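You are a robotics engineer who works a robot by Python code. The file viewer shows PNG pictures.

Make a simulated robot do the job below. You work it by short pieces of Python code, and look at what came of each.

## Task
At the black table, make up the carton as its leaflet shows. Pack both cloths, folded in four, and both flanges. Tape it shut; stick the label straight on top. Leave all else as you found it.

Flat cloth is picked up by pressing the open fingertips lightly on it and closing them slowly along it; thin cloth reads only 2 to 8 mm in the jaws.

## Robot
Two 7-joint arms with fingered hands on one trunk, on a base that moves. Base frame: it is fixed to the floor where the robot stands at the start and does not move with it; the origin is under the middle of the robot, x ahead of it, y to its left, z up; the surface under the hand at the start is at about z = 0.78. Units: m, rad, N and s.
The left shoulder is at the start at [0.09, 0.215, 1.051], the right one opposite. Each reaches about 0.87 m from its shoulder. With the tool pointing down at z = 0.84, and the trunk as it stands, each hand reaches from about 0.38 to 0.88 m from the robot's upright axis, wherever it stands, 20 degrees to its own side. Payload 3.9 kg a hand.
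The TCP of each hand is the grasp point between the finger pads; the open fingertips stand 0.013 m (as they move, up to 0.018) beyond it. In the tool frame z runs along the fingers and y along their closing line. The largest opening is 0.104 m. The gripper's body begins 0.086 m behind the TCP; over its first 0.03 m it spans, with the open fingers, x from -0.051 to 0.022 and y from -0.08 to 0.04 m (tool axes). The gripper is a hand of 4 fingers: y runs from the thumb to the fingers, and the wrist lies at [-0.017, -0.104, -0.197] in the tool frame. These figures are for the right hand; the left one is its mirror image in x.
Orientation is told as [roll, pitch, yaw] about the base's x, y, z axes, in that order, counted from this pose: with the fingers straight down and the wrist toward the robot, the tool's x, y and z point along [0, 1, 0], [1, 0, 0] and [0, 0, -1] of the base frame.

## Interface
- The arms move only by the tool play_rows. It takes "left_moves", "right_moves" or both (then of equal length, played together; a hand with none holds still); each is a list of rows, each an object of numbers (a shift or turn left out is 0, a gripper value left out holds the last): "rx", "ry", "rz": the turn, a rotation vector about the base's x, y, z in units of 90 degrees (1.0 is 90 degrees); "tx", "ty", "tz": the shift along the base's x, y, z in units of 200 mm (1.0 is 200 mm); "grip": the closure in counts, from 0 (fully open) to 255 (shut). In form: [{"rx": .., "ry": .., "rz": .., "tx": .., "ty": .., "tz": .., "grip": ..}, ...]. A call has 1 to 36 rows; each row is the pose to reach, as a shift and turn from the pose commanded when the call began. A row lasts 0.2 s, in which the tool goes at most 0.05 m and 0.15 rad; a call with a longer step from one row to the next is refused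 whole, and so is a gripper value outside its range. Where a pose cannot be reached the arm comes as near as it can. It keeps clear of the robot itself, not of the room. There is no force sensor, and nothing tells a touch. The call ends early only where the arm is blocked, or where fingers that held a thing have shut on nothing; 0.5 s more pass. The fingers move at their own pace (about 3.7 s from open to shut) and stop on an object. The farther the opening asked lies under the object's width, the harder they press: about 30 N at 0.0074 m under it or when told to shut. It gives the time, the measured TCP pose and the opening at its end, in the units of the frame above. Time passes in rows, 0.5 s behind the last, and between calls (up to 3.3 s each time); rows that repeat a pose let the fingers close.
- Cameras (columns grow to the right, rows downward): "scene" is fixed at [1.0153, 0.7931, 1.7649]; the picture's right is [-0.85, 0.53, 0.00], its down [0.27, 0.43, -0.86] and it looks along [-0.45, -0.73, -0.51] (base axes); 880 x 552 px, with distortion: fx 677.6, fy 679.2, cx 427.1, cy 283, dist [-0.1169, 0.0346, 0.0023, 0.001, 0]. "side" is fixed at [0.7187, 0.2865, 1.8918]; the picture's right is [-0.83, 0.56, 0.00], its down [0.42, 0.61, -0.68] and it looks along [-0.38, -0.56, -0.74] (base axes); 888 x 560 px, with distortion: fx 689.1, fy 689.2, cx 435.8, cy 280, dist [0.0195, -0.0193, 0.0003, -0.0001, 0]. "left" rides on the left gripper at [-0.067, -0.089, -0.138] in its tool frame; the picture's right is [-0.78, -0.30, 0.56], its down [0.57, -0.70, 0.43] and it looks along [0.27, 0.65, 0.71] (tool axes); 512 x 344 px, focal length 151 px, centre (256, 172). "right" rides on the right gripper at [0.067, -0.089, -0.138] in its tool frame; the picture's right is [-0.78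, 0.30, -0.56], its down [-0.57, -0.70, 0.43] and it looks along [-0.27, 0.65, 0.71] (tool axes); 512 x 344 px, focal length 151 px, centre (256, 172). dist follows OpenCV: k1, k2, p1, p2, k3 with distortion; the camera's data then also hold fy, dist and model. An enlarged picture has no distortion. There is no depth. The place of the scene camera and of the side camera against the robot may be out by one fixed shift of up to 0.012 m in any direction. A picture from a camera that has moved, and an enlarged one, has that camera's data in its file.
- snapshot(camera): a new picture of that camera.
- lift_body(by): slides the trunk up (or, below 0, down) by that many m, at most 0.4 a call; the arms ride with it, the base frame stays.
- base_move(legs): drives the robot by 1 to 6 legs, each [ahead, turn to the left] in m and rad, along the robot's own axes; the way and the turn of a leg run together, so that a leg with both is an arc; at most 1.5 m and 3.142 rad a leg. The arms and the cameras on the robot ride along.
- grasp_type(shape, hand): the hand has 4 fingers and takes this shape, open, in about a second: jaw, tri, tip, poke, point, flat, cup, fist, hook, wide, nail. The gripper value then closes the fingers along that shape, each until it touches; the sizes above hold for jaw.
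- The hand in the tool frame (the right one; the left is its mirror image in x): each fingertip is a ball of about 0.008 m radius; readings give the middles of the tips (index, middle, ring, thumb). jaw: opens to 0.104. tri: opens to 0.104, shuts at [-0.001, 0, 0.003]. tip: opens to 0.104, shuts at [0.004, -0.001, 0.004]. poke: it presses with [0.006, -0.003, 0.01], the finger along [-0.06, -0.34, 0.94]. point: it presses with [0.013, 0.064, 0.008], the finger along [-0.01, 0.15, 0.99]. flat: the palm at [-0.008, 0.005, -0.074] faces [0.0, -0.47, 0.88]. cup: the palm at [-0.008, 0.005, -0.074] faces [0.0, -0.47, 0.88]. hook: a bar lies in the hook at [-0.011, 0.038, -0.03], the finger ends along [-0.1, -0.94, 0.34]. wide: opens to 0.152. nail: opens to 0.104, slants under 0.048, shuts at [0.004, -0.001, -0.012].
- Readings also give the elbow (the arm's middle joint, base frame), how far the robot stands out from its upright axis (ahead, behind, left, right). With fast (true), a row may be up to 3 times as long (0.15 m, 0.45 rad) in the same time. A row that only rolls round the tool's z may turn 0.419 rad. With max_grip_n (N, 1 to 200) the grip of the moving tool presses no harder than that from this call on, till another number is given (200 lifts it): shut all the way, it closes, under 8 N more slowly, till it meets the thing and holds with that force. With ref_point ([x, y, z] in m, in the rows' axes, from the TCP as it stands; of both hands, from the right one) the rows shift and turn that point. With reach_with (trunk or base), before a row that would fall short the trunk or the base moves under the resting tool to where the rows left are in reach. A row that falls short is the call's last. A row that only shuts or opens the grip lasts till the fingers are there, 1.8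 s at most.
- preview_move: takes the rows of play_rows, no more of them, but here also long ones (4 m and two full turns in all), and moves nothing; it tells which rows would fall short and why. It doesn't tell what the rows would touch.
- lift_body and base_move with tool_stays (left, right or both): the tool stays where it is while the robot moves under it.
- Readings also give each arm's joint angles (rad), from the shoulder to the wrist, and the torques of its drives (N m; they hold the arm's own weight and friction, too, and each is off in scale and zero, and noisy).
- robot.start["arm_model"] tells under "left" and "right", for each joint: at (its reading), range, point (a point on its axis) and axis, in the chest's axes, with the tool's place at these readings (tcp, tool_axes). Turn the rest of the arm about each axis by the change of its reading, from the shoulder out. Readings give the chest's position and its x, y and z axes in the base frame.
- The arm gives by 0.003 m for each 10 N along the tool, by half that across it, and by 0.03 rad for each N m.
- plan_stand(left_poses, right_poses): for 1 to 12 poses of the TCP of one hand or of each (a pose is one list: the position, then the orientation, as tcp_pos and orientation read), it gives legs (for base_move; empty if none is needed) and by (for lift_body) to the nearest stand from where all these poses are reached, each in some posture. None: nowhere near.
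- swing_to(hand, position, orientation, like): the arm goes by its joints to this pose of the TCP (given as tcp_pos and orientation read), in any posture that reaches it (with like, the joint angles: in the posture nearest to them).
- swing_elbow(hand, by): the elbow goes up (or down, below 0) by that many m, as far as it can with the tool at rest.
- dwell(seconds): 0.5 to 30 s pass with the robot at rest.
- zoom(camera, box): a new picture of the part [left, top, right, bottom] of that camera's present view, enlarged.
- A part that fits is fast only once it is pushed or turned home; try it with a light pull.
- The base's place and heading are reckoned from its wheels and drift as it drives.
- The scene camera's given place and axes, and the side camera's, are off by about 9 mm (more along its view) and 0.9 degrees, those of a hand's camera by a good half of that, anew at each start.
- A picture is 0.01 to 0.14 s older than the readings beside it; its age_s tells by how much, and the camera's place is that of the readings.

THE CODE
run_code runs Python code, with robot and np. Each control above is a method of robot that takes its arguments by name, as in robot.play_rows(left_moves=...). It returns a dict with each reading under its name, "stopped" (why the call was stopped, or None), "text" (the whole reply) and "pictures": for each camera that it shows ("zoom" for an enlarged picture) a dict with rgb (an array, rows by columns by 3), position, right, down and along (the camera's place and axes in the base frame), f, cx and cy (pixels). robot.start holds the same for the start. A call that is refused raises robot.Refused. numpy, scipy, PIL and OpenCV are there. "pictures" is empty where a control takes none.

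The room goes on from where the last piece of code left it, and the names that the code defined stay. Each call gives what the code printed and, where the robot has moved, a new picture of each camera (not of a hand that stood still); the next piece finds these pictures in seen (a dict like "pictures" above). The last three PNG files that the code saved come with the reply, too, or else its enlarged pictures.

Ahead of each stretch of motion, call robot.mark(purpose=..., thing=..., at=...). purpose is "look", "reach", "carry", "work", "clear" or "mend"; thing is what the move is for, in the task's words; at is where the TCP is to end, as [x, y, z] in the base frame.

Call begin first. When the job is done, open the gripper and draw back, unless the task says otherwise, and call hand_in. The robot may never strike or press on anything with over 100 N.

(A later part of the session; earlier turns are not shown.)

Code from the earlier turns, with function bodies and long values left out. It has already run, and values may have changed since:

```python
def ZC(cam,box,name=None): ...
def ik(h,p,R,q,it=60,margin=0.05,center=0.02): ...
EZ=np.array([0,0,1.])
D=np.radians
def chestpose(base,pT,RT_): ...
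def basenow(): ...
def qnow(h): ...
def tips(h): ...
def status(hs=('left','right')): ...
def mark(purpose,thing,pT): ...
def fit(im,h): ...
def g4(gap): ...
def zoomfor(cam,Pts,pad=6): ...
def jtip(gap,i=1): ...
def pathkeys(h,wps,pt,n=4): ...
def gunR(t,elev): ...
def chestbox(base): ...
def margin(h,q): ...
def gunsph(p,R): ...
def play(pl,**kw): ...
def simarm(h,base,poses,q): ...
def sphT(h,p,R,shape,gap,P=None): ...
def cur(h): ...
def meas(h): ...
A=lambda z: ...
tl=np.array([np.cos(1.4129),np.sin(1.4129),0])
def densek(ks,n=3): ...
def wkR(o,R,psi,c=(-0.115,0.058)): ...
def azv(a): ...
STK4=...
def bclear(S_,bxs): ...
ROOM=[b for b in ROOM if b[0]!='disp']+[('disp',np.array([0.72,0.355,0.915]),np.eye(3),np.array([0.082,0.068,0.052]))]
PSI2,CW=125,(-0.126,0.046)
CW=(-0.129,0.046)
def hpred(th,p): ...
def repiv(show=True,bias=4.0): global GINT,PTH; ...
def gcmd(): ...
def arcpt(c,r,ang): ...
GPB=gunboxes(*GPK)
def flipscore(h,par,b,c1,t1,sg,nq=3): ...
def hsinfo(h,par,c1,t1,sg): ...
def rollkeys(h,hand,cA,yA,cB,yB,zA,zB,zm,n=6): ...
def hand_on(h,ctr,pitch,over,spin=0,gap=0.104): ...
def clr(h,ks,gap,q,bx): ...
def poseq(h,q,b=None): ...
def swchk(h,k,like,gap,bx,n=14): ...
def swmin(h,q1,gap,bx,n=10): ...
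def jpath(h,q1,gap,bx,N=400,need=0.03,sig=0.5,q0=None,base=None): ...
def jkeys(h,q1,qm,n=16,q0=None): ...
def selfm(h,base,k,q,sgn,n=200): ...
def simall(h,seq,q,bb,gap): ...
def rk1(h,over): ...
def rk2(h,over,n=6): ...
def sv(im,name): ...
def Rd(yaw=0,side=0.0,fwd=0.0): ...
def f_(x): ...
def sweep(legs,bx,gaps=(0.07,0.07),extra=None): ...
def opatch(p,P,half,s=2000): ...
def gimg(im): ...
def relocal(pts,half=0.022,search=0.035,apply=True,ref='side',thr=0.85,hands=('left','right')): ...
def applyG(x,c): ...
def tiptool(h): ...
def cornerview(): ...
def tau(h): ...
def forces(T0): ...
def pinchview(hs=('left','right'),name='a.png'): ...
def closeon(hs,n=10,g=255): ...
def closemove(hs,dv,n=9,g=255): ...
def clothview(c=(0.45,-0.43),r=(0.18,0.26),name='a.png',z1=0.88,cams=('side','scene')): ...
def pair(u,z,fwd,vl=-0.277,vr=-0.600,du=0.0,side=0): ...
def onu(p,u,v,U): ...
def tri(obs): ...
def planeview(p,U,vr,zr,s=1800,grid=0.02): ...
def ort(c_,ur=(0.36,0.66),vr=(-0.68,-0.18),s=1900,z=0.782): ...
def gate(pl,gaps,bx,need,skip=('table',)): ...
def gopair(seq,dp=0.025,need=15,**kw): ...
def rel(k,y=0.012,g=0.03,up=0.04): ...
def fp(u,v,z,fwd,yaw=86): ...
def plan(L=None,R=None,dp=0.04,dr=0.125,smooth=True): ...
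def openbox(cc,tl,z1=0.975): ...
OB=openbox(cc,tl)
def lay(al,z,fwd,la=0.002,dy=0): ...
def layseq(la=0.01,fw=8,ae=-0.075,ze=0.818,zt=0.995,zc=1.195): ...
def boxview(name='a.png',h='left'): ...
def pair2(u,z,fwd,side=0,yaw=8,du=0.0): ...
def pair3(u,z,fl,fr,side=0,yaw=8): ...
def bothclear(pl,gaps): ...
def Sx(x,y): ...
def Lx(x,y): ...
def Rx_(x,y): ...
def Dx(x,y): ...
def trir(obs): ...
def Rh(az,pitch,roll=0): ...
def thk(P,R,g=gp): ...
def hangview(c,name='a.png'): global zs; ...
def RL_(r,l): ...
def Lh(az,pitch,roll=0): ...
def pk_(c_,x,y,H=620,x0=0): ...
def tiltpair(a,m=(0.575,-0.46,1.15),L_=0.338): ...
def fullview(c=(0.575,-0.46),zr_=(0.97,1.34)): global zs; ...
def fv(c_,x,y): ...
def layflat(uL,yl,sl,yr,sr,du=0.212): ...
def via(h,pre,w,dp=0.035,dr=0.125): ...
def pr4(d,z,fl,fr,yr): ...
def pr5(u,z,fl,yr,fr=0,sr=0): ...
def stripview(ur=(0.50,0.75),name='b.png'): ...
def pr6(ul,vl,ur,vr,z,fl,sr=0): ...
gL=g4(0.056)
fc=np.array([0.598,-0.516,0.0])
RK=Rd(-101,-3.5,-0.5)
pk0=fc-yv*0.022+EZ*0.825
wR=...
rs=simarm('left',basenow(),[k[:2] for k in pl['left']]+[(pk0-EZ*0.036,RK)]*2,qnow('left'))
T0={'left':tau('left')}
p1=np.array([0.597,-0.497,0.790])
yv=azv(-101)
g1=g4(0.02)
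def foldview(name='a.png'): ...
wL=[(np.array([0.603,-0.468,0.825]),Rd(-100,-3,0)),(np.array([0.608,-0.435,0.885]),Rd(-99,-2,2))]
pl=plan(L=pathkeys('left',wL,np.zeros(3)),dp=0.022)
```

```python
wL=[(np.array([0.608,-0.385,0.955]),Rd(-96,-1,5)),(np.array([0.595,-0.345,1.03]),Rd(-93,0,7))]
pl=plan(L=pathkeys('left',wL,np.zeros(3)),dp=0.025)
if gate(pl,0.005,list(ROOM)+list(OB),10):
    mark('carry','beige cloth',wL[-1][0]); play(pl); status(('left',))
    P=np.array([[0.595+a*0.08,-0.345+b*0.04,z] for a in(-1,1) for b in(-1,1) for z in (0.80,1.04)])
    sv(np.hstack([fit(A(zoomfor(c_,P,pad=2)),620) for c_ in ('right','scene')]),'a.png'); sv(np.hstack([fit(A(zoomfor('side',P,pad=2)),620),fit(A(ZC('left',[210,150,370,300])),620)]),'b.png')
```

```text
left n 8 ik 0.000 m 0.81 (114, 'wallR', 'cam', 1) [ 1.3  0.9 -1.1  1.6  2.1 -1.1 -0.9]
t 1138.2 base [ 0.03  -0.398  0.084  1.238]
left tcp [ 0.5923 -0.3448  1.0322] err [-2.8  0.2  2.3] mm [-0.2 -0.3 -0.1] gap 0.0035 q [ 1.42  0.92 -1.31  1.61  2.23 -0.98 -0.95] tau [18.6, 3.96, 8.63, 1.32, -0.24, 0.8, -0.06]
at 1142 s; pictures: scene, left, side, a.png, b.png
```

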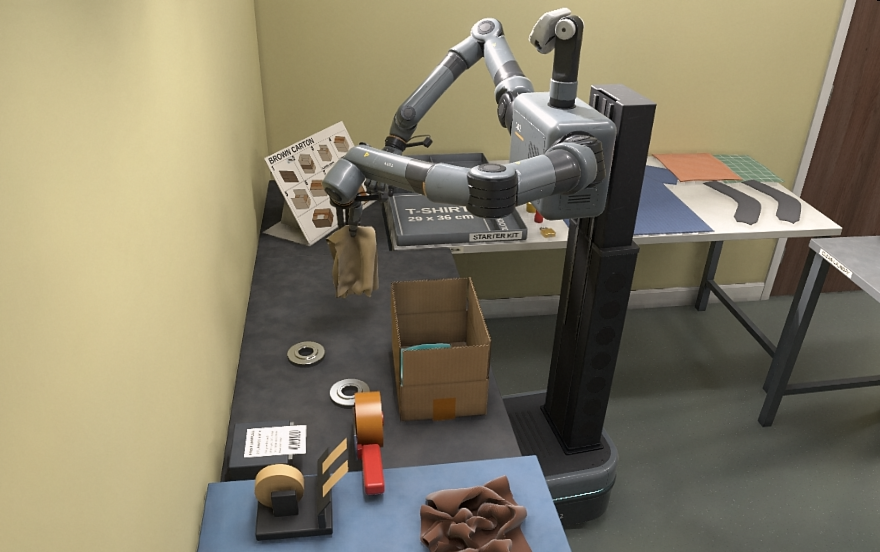

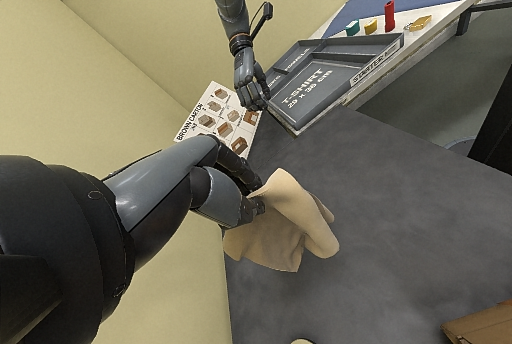

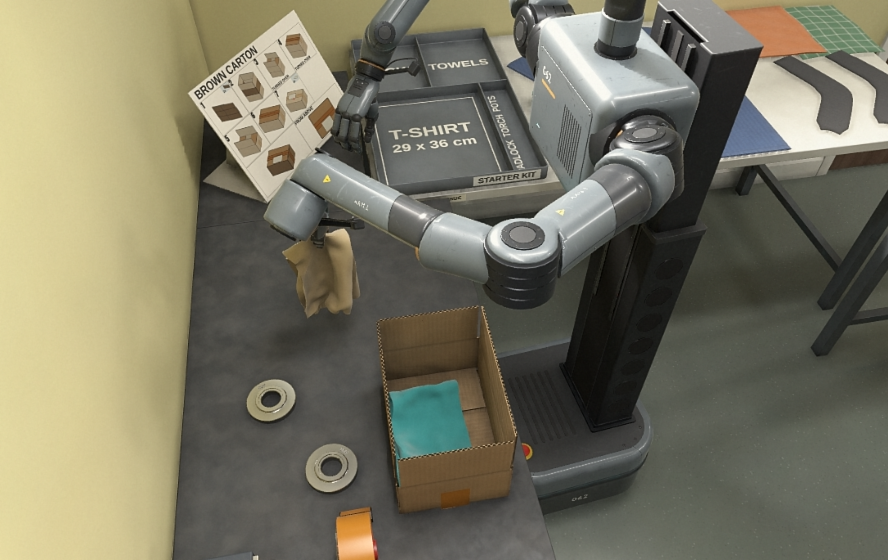

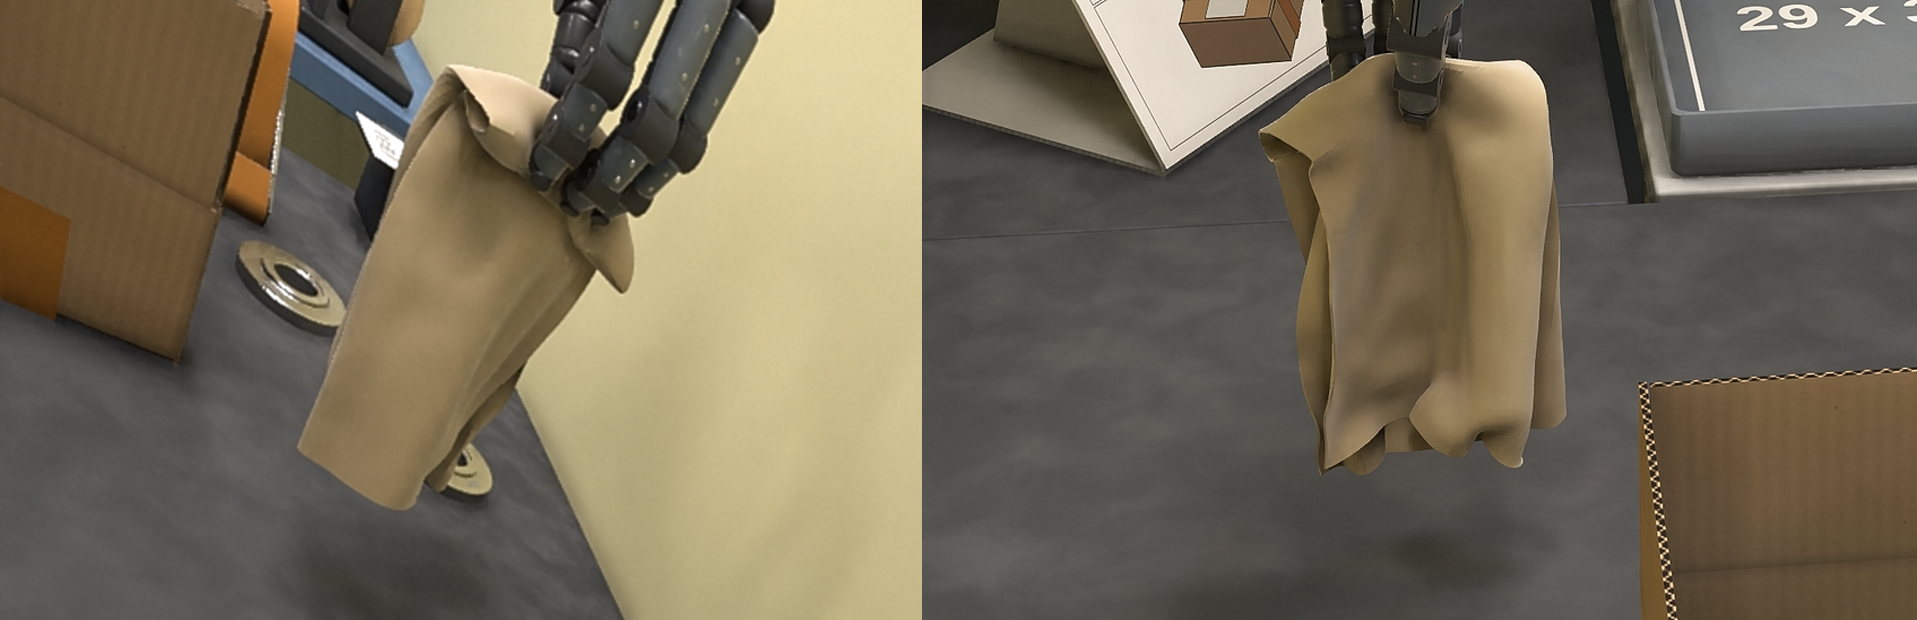

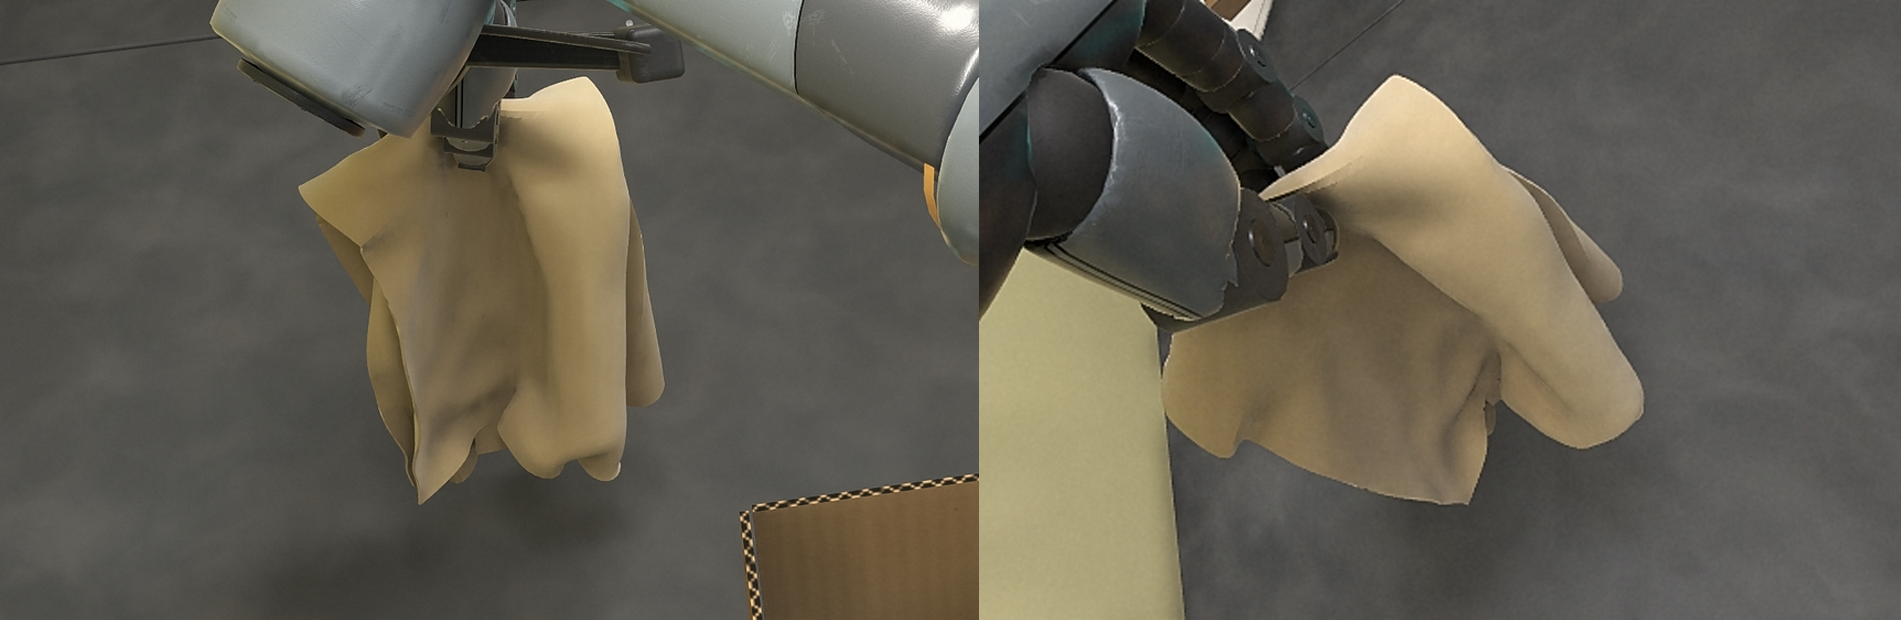

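```python
A1,A2=layseq(la=0.011,fw=5,ae=-0.055,ze=0.828,zt=0.982,zc=1.18)
A1[0]=(np.array([0.52,-0.28,1.13]),Rd(-91,0,8))
pl=plan(L=pathkeys('left',A1,np.zeros(3)),dp=0.028)
pl2=plan(L=pathkeys('left',A1+A2,np.zeros(3)),dp=0.028); gate(pl2,0.005,list(ROOM)+list(OB),3)
rs=simarm('left',basenow(),[k[:2] for k in pl2['left']],qnow('left'))
for k,r in list(zip(pl2['left'],rs))[::3]+[(pl2['left'][-1],rs[-1])]: print(np.round(k[0],3),np.round(r[0],1),np.round(r[3][3],2),bclear(sphT('left',*k[:2],'jaw',0.005,r[3]),list(OB)))
```

```text
left n 32 ik 0.000 m 0.16 (12, 'wallN', 'cam', 30) [ 0.5  1.3 -0.9  1.9  2.  -1.  -1.4]
[ 0.588 -0.341  1.041] [ 1.4  0.9 -1.3  1.6  2.2 -1.  -0.9] [ 0.34 -0.    1.27] (150, 'wallF', 'th')
[ 0.544 -0.308  1.103] [ 1.4  1.2 -1.1  1.9  2.2 -1.1 -0.8] [0.29 0.04 1.29] (157, 'wallR', 'th')
[ 0.501 -0.252  1.147] [ 1.3  1.4 -0.9  2.   2.4 -1.1 -0.8] [0.23 0.08 1.3 ] (166, 'wallR', 'th')
[ 0.465 -0.181  1.173] [ 1.1  1.6 -0.8  2.   2.6 -1.3 -1. ] [0.17 0.1  1.31] (186, 'wallR', 'th')
[ 0.446 -0.1    1.18 ] [ 1.   1.8 -0.7  1.9  2.7 -1.4 -1.2] [0.13 0.11 1.33] (202, 'wallF', 'f2')
[ 0.438 -0.017  1.176] [ 0.9  1.8 -0.7  1.7  2.7 -1.6 -1.4] [0.11 0.11 1.33] (200, 'wallF', 'f2')
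[0.439 0.032 1.118] [ 0.8  1.8 -0.7  1.7  2.5 -1.6 -1.5] [0.11 0.11 1.33] (135, 'wallL', 'th')
[0.44  0.036 1.034] [ 0.7  1.8 -0.8  1.8  2.3 -1.4 -1.5] [0.12 0.11 1.31] (55, 'wallL', 'th')
[0.439 0.017 0.956] [ 0.6  1.7 -0.8  1.9  2.1 -1.2 -1.4] [0.13 0.12 1.28] (20, 'wallL', 'th')
[ 0.436 -0.046  0.901] [ 0.6  1.6 -0.9  2.   2.1 -1.1 -1.4] [0.14 0.12 1.24] (33, 'wallF', 'f2')
[ 0.434 -0.101  0.839] [ 0.5  1.4 -0.9  1.9  2.1 -1.  -1.4] [0.16 0.11 1.19] (12, 'wallN', 'cam')
[ 0.434 -0.11   0.828] [ 0.5  1.3 -0.9  1.9  2.  -1.  -1.4] [0.16 0.11 1.18] (12, 'wallN', 'cam')
at 1142 s; pictures: scene, side
```

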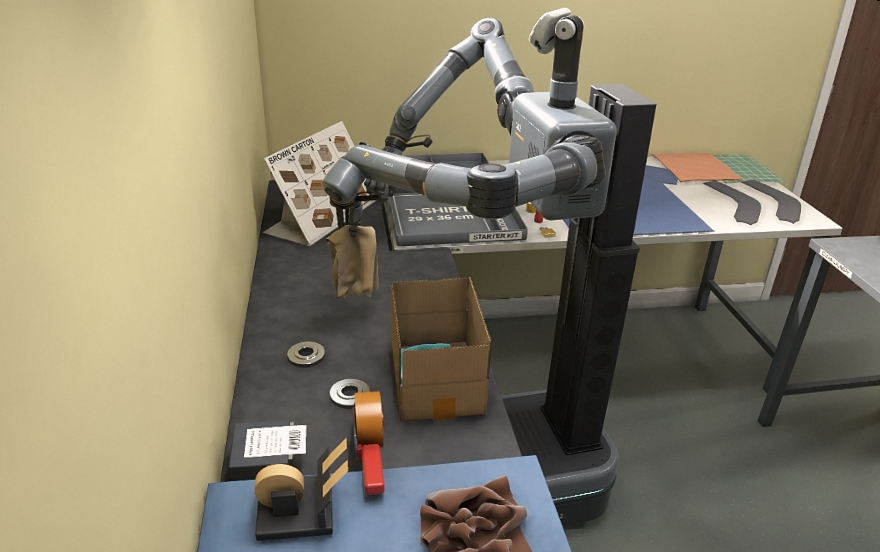

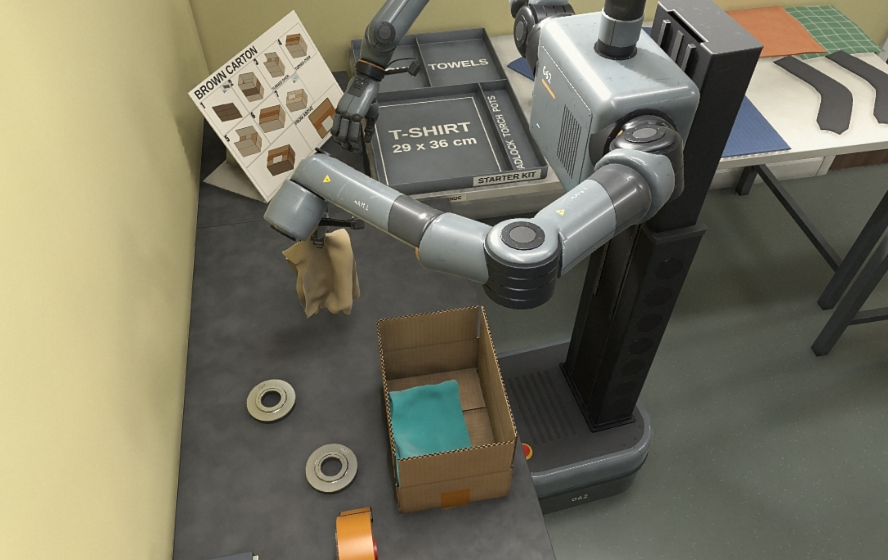

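```python
if gate(pl,0.005,list(ROOM)+list(OB),10):
    mark('carry','beige cloth',A2[-1][0]); play(pl); status(('left',)); boxview()
```

```text
left n 24 ik 0.000 m 0.16 (24, 'wallL', 'th', 23) [ 0.7  1.8 -0.8  1.9  2.2 -1.3 -1.5]
t 1146.7 base [ 0.03  -0.398  0.084  1.239]
left tcp [0.4374 0.0366 0.9986] err [-2.1 -0.5  1.6] mm [-0.3  0.3 -0.3] gap 0.0035 q [ 1.19  1.8  -1.37  1.9   2.27 -1.25 -1.51] tau [10.68, 7.13, 8.4, 0.09, -0.36, 0.36, -0.22]
at 1148 s; pictures: scene, left, side, a.png
```

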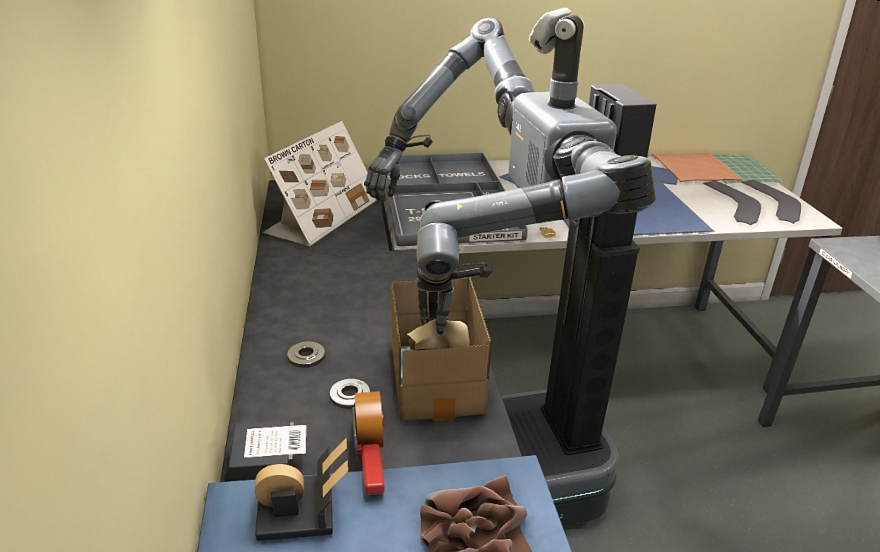

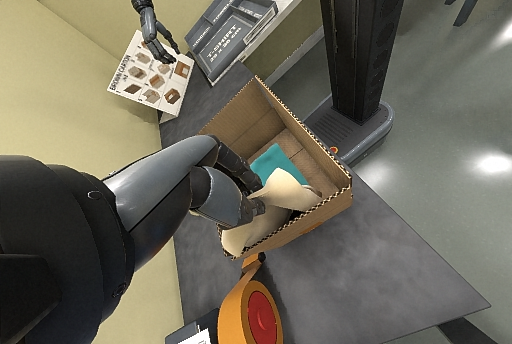

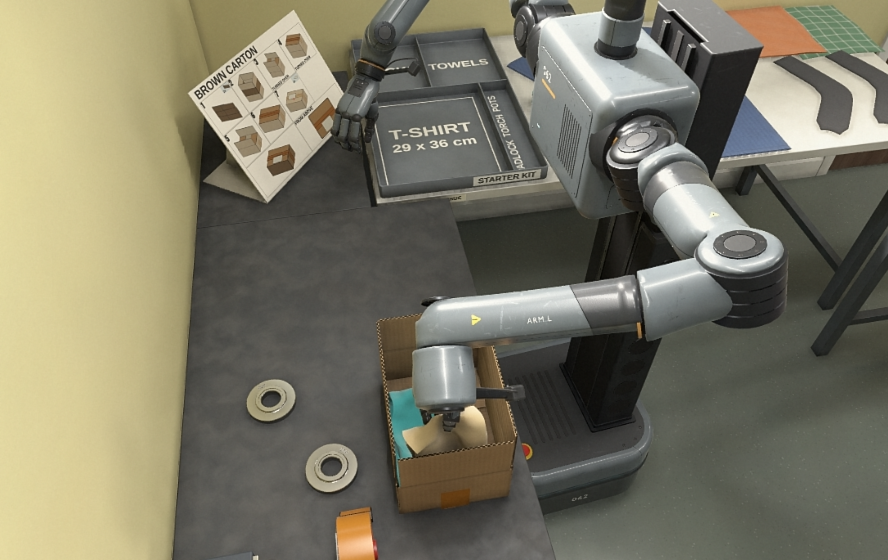

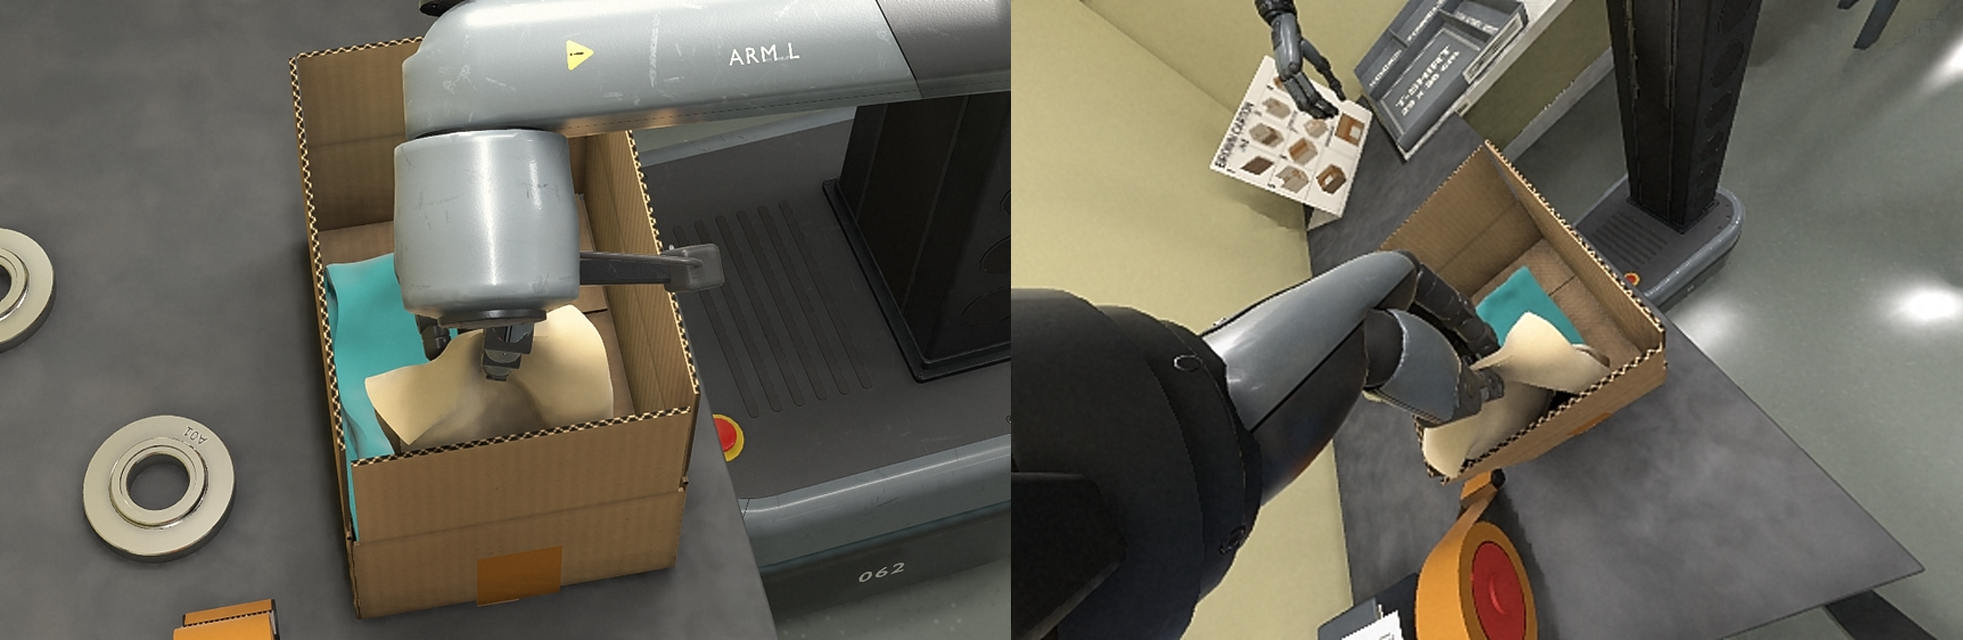

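```python
A2[0]=lay(0.080,0.962,-10,0.011)
pl=plan(L=pathkeys('left',A2,np.zeros(3)),dp=0.018)
if gate(pl,0.005,list(ROOM)+list(OB),8):
    play(pl); status(('left',)); boxview()
```

```text
left n 14 ik 0.000 m 0.55 (12, 'wallN', 'cam', 12) [ 0.7  1.4 -1.2  1.9  2.2 -0.9 -1.5]
t 1154.0 base [ 0.031 -0.398  0.084  1.239]
left tcp [ 0.431  -0.1104  0.8301] err [-2.6 -0.7  2.1] mm [ 0.1 -0.3 -0.1] gap 0.0035 q [ 0.92  1.44 -1.44  1.87  2.31 -0.82 -1.6 ] tau [11.8, 6.41, 7.5, 2.54, -0.2, 0.22, -0.17]
at 1154 s; pictures: scene, left, side, a.png
```

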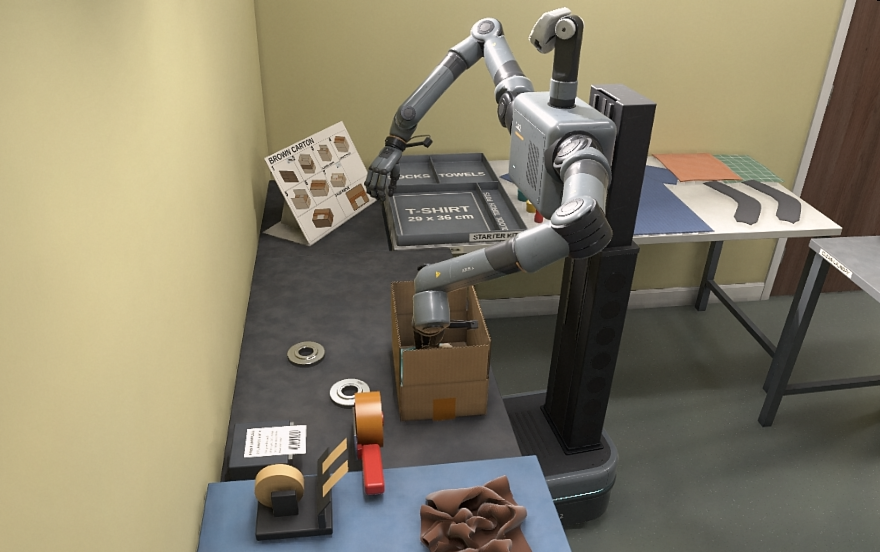

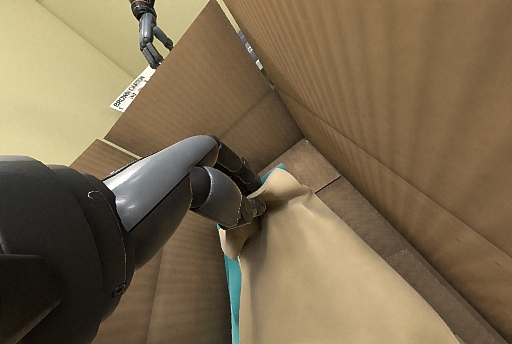

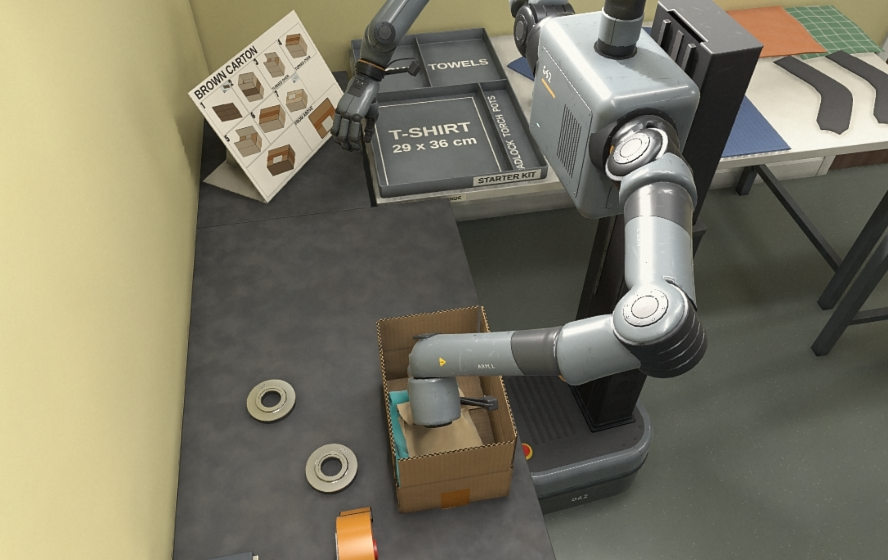

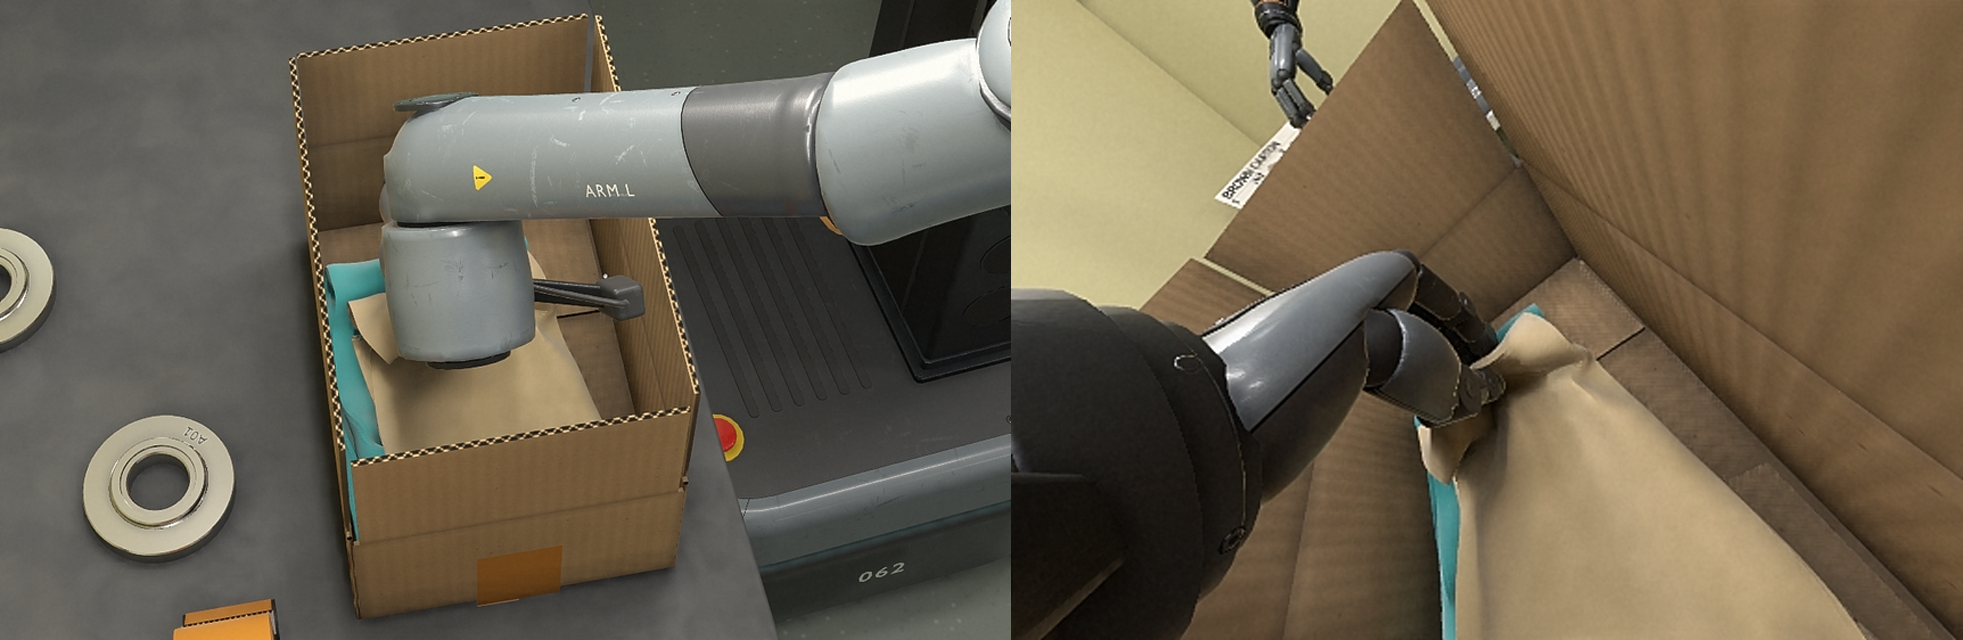

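```python
F1=np.array([0.6268,-0.0299,0.0]); F2=np.array([0.7249,-0.1882,0.0]); BX=list(ROOM)+list(OB)+list(GPB); BXn=[b for b in BX if b[0]!='table']
q0=qnow('left')
for nm,F in (('f1',F1),('f2',F2)):
    for yw in (-105,-90,-75,-60,-45,-30):
        k=(F+EZ*0.792,Rd(yw,-3,0)); kk=densek([(F+EZ*1.0,k[1]),k]) if False else [(F+EZ*z,k[1]) for z in (1.0,1.0,0.95,0.9,0.85,0.792,0.792)]
        r=simarm('left',basenow(),kk,q0)[-1]
        print(nm,yw,'ik %.3f'%r[1],np.round(r[0],1),bclear(sphT('left',*k,'jaw',0.104,r[3]),BXn))
print([np.round(jtip(g_,i),4).tolist() for g_ in (0.104,0.088) for i in range(4)])
```

```text
f1 -105 ik 0.016 [ 1.   0.5 -0.7  0.4  1.6 -1.6 -2.1] (2, 'roll', 'cam')
f1 -90 ik 0.000 [ 1.   0.6 -0.8  0.4  1.8 -1.4 -1.9] (6, 'wallF', 'cam')
f1 -75 ik 0.000 [ 0.9  0.9 -1.1  0.9  2.1 -1.1 -1.6] (-17, 'wallF', 'cam')
f1 -60 ik 0.000 [ 0.9  1.  -1.2  1.1  2.1 -0.8 -1.2] (-24, 'wallF', 'cam')
f1 -45 ik 0.000 [ 0.9  1.1 -1.3  1.3  2.  -0.5 -0.8] (-15, 'wallF', 'cam')
f1 -30 ik 0.000 [ 1.   1.2 -1.6  1.5  1.5 -0.3 -0.1] (-24, 'wallF', 'arm')
f2 -105 ik 0.057 [ 1.1  0.3 -0.8  0.4  1.6 -1.4 -1.9] (75, 'wallF', 'arm')
f2 -90 ik 0.042 [ 1.2  0.2 -0.7  0.2  1.6 -1.2 -1.8] (77, 'wallF', 'arm')
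f2 -75 ik 0.019 [ 1.1  0.3 -0.7  0.4  1.6 -1.1 -1.5] (63, 'wallF', 'arm')
f2 -60 ik 0.000 [ 1.1  0.4 -1.2  0.6  1.9 -0.8 -1.1] (64, 'wallF', 'arm')
f2 -45 ik 0.000 [ 1.1  0.6 -1.4  0.9  1.8 -0.5 -0.6] (50, 'wallF', 'arm')
f2 -30 ik 0.000 [ 1.2  0.7 -1.7  1.1  1.3 -0.3  0.3] (21, 'wallF', 'arm')
[[0.012, 0.059, 0.003], [-0.011, 0.06, 0.004], [-0.035, 0.06, 0.0], [0.0, -0.06, 0.001], [0.0112, 0.0512, 0.0032], [-0.011, 0.052, 0.004], [-0.0342, 0.052, 0.0], [0.0, -0.0522, 0.0013]]
at 1154 s; pictures: none, as the robot has not moved
```

```python
pL,RL=cur('left'); g2=g4(0.028)
pre=[(pL+EZ*0.002*w_-tl*0.002*w_,RL,255+(g2-255)*w_) for w_ in (0.17,0.33,0.5,0.67,0.83,1)]
w=[(pL+EZ*0.05+tl*0.004,RL),(pL+EZ*0.13+tl*0.015,RL),(pL+EZ*0.20+tl*0.04,Rd(-88,0,5))]
pl=via('left',pre,w,dp=0.035)
if gate(pl,0.028,list(ROOM)+list(OB),6):
    mark('clear','beige cloth',w[-1][0]); play(pl); status(); boxview()
```

```text
left n 13 ik 0.000 m 0.37 (12, 'wallN', 'cam', 0) [ 0.8  1.8 -0.9  2.   2.5 -1.1 -1.4]
t 1157.9 base [ 0.03  -0.398  0.084  1.239]
left tcp [ 0.4326 -0.0698  1.0302] err [-2.7  0.   2.3] mm [-0. -0. -0.] gap 0.0276 q [ 1.09  1.83 -1.19  2.04  2.52 -1.13 -1.4 ] tau [10.4, 6.18, 7.89, 0.11, -0.05, 0.43, -0.32]
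right tcp [ 0.4841 -0.7001  0.9667] err [-0.9 -0.2  1.8] mm [ 0.  -0.4  0. ] gap 0.0301 q [ 0.14  2.14 -0.56  2.25  2.6  -0.3  -0.99] tau [8.09, 10.58, 7.53, -2.09, -0.19, 0.42, 0.06]
at 1158 s; pictures: scene, left, side, a.png
```

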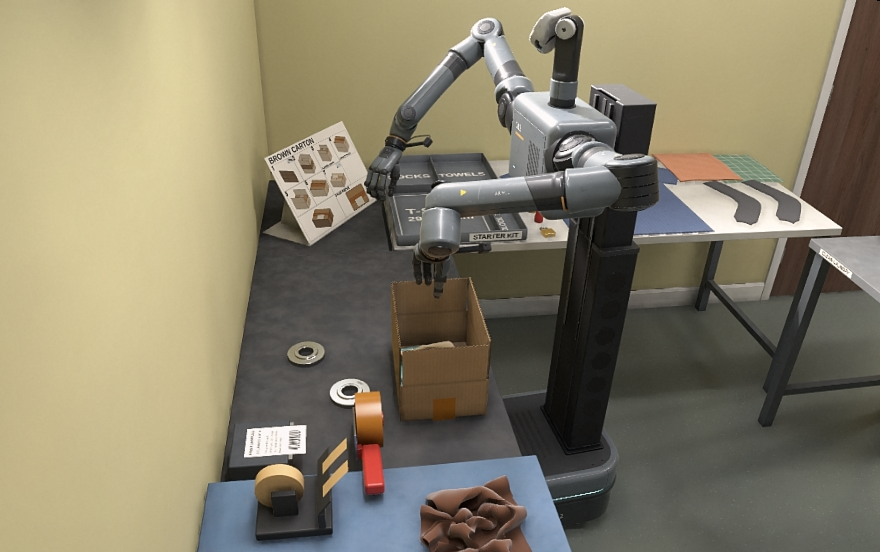

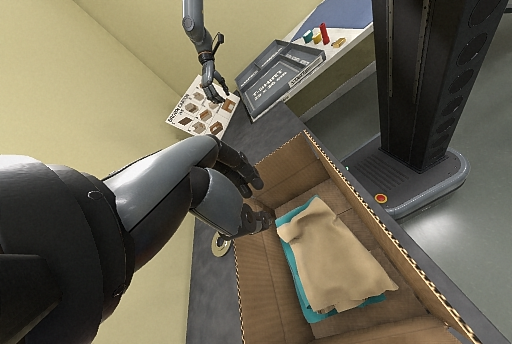

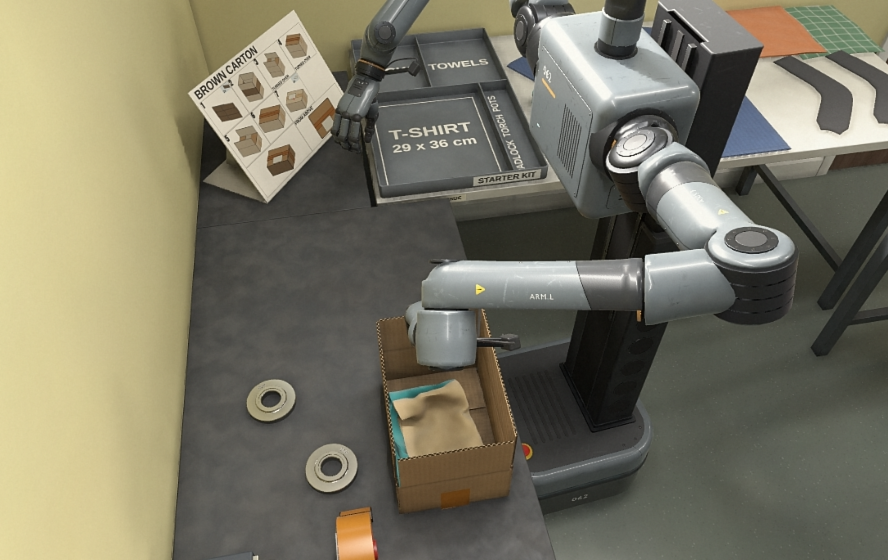

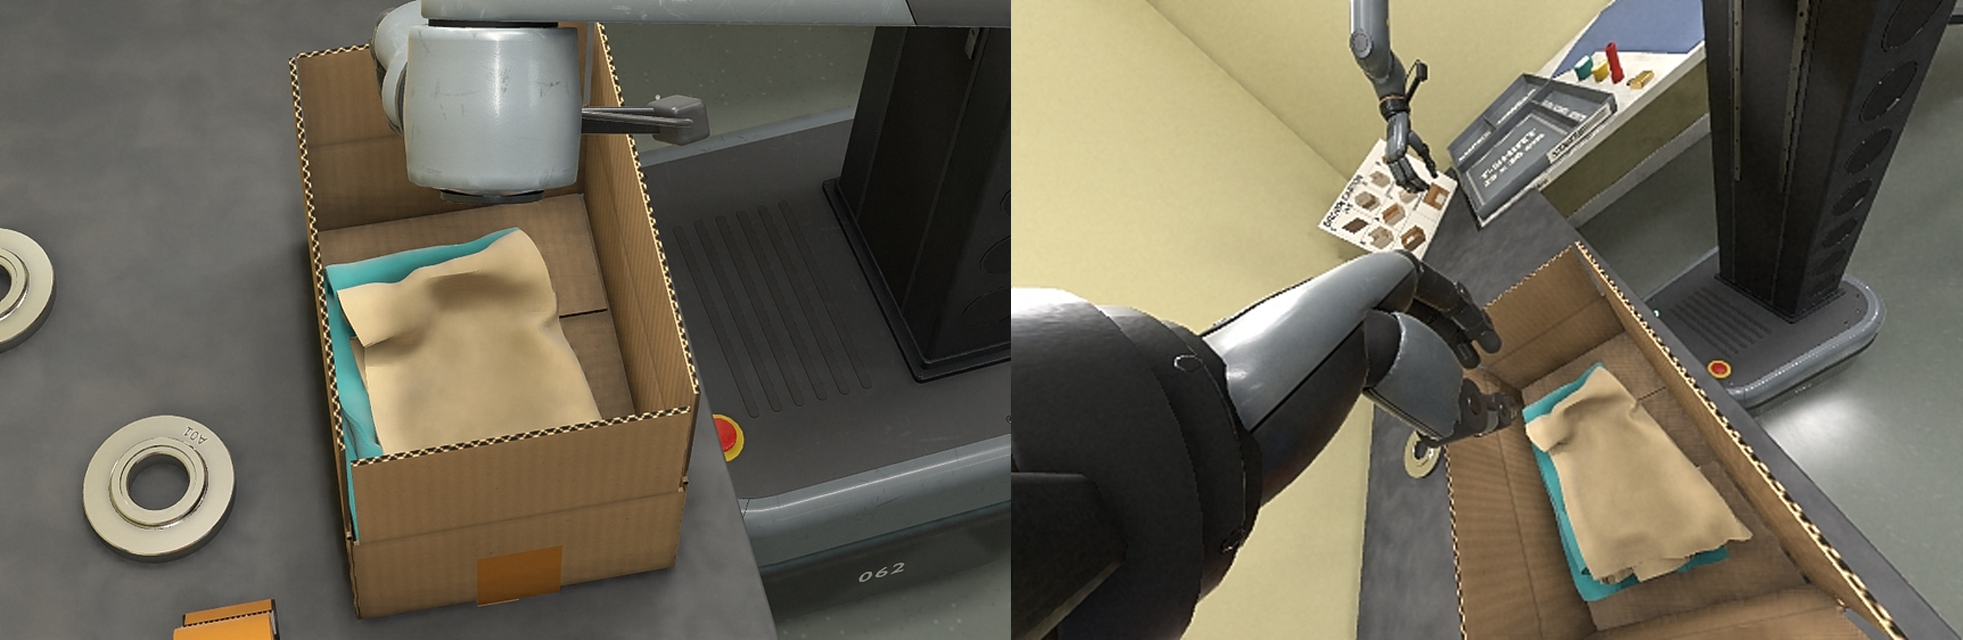

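```python
import linecache,re
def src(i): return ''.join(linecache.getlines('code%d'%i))
N_=max(int(k[4:]) for k in linecache.cache if re.fullmatch(r'code\d+',k)); print(N_)
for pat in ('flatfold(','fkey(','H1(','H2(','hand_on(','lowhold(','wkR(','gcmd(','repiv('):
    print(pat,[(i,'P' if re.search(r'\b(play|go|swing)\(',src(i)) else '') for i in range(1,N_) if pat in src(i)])
```

```text
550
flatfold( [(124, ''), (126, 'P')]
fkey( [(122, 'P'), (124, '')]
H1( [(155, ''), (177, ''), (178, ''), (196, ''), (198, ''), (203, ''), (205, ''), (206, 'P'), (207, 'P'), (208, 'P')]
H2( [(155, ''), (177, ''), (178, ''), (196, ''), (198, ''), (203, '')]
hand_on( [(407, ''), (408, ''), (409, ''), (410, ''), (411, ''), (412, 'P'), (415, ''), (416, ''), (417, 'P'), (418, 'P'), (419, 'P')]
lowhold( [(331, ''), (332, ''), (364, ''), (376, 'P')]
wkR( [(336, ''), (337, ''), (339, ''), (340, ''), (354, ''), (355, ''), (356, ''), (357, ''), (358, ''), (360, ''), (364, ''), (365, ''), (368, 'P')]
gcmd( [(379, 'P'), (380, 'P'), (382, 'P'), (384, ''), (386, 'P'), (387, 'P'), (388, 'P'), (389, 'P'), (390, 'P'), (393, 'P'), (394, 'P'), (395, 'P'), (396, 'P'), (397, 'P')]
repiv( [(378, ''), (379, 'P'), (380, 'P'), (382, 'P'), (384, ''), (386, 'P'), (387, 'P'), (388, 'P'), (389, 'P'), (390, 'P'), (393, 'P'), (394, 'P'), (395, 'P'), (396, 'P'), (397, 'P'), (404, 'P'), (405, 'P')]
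at 1158 s; pictures: none, as the robot has not moved
```

```python
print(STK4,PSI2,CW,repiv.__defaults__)
def strokeT(ZT_,e0=140,e1=-6):
    Wr,Fr=(-0.131,ZT_-0.0055),(-0.1255,ZT_); Fl,Wl=(0.1255,ZT_),(0.131,ZT_-0.0055)
    return [(-0.165,ZT_-0.062,e0),(-0.1405,ZT_-0.065,e0),(-0.1405,ZT_-0.01,e0),arcpt(Wr,0.012,143)+(118,),arcpt(Fr,0.011,106)+(88,),(-0.105,ZT_+0.011,77),(0,ZT_+0.011,65),(0.115,ZT_+0.011,50),arcpt(Wl,0.014,45)+(24,),(0.1405,ZT_-0.01,e1),(0.1395,ZT_-0.065,e1),(0.165,ZT_-0.05,10)]
def evalstroke(c,yaw,base,psi,ZT_=0.889,cw=(-0.129,0.046),seed=(-0.1,0.8,0.3,1.3,2.7,-1.3,0.1),show=False):
    t=azv(yaw); c=np.array([c[0],c[1],0]); la=np.cross(t,EZ)
    guns=densek([(c+t*a+EZ*z,gunR(t,e)) for a,z,e in strokeT(ZT_)],2); Rp=[wkR(*g,psi,cw) for g in guns]
    qs=ik('right',*chestpose(base,*Rp[0]),np.array(seed,float),it=60,center=0.01)[0]; rr=simarm('right',base,Rp,qs)
    cb=[('carton',c+EZ*(0.78+ZT_)/2,np.array([t,la,EZ]),np.array([0.1317,0.0935,(ZT_-0.78)/2]))]
    SR=[sphT('right',*k,'jaw',0.05,r[3]) for k,r in zip(Rp,rr)]
    res=('ik %.3f m %.2f'%(max(r[1] for r in rr),min(margin('right',r[0]) for r in rr)),min(bclear(s,list(ROOM)+cb)+(i,) for i,s in enumerate(SR)),min(bclear(gunsph(*g),list(ROOM))[:2] for g in guns),min(bclear((s[0][:-4],s[1][:-4],s[2][:-4]),chestbox(base))[0] for s in SR[::2]))
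    if show:
        for r in rr[::2]: print(np.round(r[0],2),np.round(r[3][3],2))
    return res,SR,guns,rr
for psi in (125,140):
    for zc in (1.12,1.2):
        for b in ((-0.057,0.079,-16),(-0.03,0.03,-16),(-0.03,0.0,-10)):
            print(psi,zc,b,evalstroke((0.43,-0.175),70,(b[0],b[1],D(b[2]),zc),psi)[0])
```

```text
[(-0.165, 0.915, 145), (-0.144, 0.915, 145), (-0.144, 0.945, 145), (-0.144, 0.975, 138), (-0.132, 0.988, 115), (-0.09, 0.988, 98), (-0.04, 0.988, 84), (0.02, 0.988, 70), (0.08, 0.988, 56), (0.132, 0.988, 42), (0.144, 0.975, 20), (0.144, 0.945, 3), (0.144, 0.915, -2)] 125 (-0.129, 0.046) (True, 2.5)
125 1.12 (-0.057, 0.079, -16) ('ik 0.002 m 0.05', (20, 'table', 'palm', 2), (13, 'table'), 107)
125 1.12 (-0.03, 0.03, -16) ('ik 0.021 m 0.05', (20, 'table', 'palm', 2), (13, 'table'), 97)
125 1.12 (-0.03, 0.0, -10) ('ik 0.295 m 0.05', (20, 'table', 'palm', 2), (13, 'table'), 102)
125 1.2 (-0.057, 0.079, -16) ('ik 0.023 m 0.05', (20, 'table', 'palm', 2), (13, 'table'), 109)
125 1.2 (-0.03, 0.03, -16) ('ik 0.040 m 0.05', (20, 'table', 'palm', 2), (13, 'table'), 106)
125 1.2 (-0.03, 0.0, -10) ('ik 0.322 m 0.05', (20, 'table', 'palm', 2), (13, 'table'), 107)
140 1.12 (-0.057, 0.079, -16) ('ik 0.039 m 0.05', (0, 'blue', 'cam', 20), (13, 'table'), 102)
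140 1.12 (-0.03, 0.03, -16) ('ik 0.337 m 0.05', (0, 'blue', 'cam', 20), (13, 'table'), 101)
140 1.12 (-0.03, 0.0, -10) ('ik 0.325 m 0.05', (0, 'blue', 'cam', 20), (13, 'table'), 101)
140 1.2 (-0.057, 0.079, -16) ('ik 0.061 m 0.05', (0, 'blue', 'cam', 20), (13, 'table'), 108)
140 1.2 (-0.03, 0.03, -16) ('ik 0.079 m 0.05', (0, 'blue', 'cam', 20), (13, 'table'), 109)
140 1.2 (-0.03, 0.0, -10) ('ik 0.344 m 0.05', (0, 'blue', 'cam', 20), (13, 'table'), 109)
at 1158 s; pictures: none, as the robot has not moved
```

```python
import time,inspect
status()
```

```text
t 1157.9 base [ 0.03  -0.398  0.084  1.239]
left tcp [ 0.4326 -0.0698  1.0302] err [-2.7  0.   2.3] mm [-0. -0. -0.] gap 0.0276 q [ 1.09  1.83 -1.19  2.04  2.52 -1.13 -1.4 ] tau [10.4, 6.18, 7.89, 0.11, -0.05, 0.43, -0.32]
right tcp [ 0.4841 -0.7001  0.9667] err [-0.9 -0.2  1.8] mm [ 0.  -0.4  0. ] gap 0.0301 q [ 0.14  2.14 -0.56  2.25  2.6  -0.3  -0.99] tau [8.09, 10.58, 7.53, -2.09, -0.19, 0.42, 0.06]
at 1158 s; pictures: none, as the robot has not moved
```

```python
t0=time.time()
res=[]
for c,yaw in (((0.43,-0.175),70),((0.43,-0.19),80),((0.44,-0.17),62)):
    t=azv(yaw); la_=np.cross(t,EZ)
    for (dla,dal,dh,z) in ((-0.545,0.072,-86,1.12),(-0.56,0.10,-86,1.12),(-0.53,0.10,-92,1.12),(-0.545,0.072,-86,1.06),(-0.57,0.05,-80,1.10)):
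        b=np.array([c[0],c[1],0])+la_*dla+t*dal
        base=np.array([b[0],b[1],np.radians(yaw+dh),z])
        r=evalstroke(c,yaw,base,125)[0]
        print(c,yaw,np.round(base,3),r)
        if time.time()-t0>50: break
print(time.time()-t0)
```

```text
(0.43, -0.175) 70 [-0.058  0.079 -0.279  1.12 ] ('ik 0.003 m 0.05', (20, 'table', 'palm', 2), (13, 'table'), 107)
(0.43, -0.175) 70 [-0.062  0.111 -0.279  1.12 ] ('ik 0.000 m 0.18', (20, 'table', 'palm', 2), (13, 'table'), 132)
(0.43, -0.175) 70 [-0.034  0.1   -0.384  1.12 ] ('ik 0.001 m 0.05', (20, 'table', 'palm', 2), (13, 'table'), 107)
(0.43, -0.175) 70 [-0.058  0.079 -0.279  1.06 ] ('ik 0.000 m 0.13', (20, 'table', 'palm', 2), (13, 'table'), 112)
(0.43, -0.175) 70 [-0.089  0.067 -0.175  1.1  ] ('ik 0.002 m 0.05', (20, 'table', 'palm', 2), (13, 'table'), 106)
(0.43, -0.19) 80 [-0.094 -0.024 -0.105  1.12 ] ('ik 0.003 m 0.05', (-7, 'table', 'arm', 2), (9, 'blue'), 107)
(0.43, -0.19) 80 [-0.104  0.006 -0.105  1.12 ] ('ik 0.000 m 0.18', (-7, 'table', 'arm', 2), (9, 'blue'), 132)
(0.43, -0.19) 80 [-0.075  0.001 -0.209  1.12 ] ('ik 0.001 m 0.05', (-7, 'table', 'arm', 2), (9, 'blue'), 107)
(0.43, -0.19) 80 [-0.094 -0.024 -0.105  1.06 ] ('ik 0.000 m 0.13', (-7, 'table', 'arm', 2), (9, 'blue'), 112)
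(0.43, -0.19) 80 [-0.123 -0.042  0.     1.1  ] ('ik 0.002 m 0.05', (-7, 'table', 'arm', 2), (9, 'blue'), 106)
(0.44, -0.17) 62 [-0.007  0.149 -0.419  1.12 ] ('ik 0.003 m 0.05', (25, 'table', 'f2', 2), (13, 'table'), 107)
(0.44, -0.17) 62 [-0.008  0.181 -0.419  1.12 ] ('ik 0.000 m 0.18', (25, 'table', 'f2', 2), (13, 'table'), 132)
(0.44, -0.17) 62 [ 0.019  0.167 -0.524  1.12 ] ('ik 0.001 m 0.05', (25, 'table', 'f2', 2), (13, 'table'), 107)
(0.44, -0.17) 62 [-0.007  0.149 -0.419  1.06 ] ('ik 0.000 m 0.13', (25, 'table', 'f2', 2), (13, 'table'), 112)
(0.44, -0.17) 62 [-0.04   0.142 -0.314  1.1  ] ('ik 0.002 m 0.05', (25, 'table', 'f2', 2), (13, 'table'), 106)
1.1585497856140137
at 1158 s; pictures: none, as the robot has not moved
```

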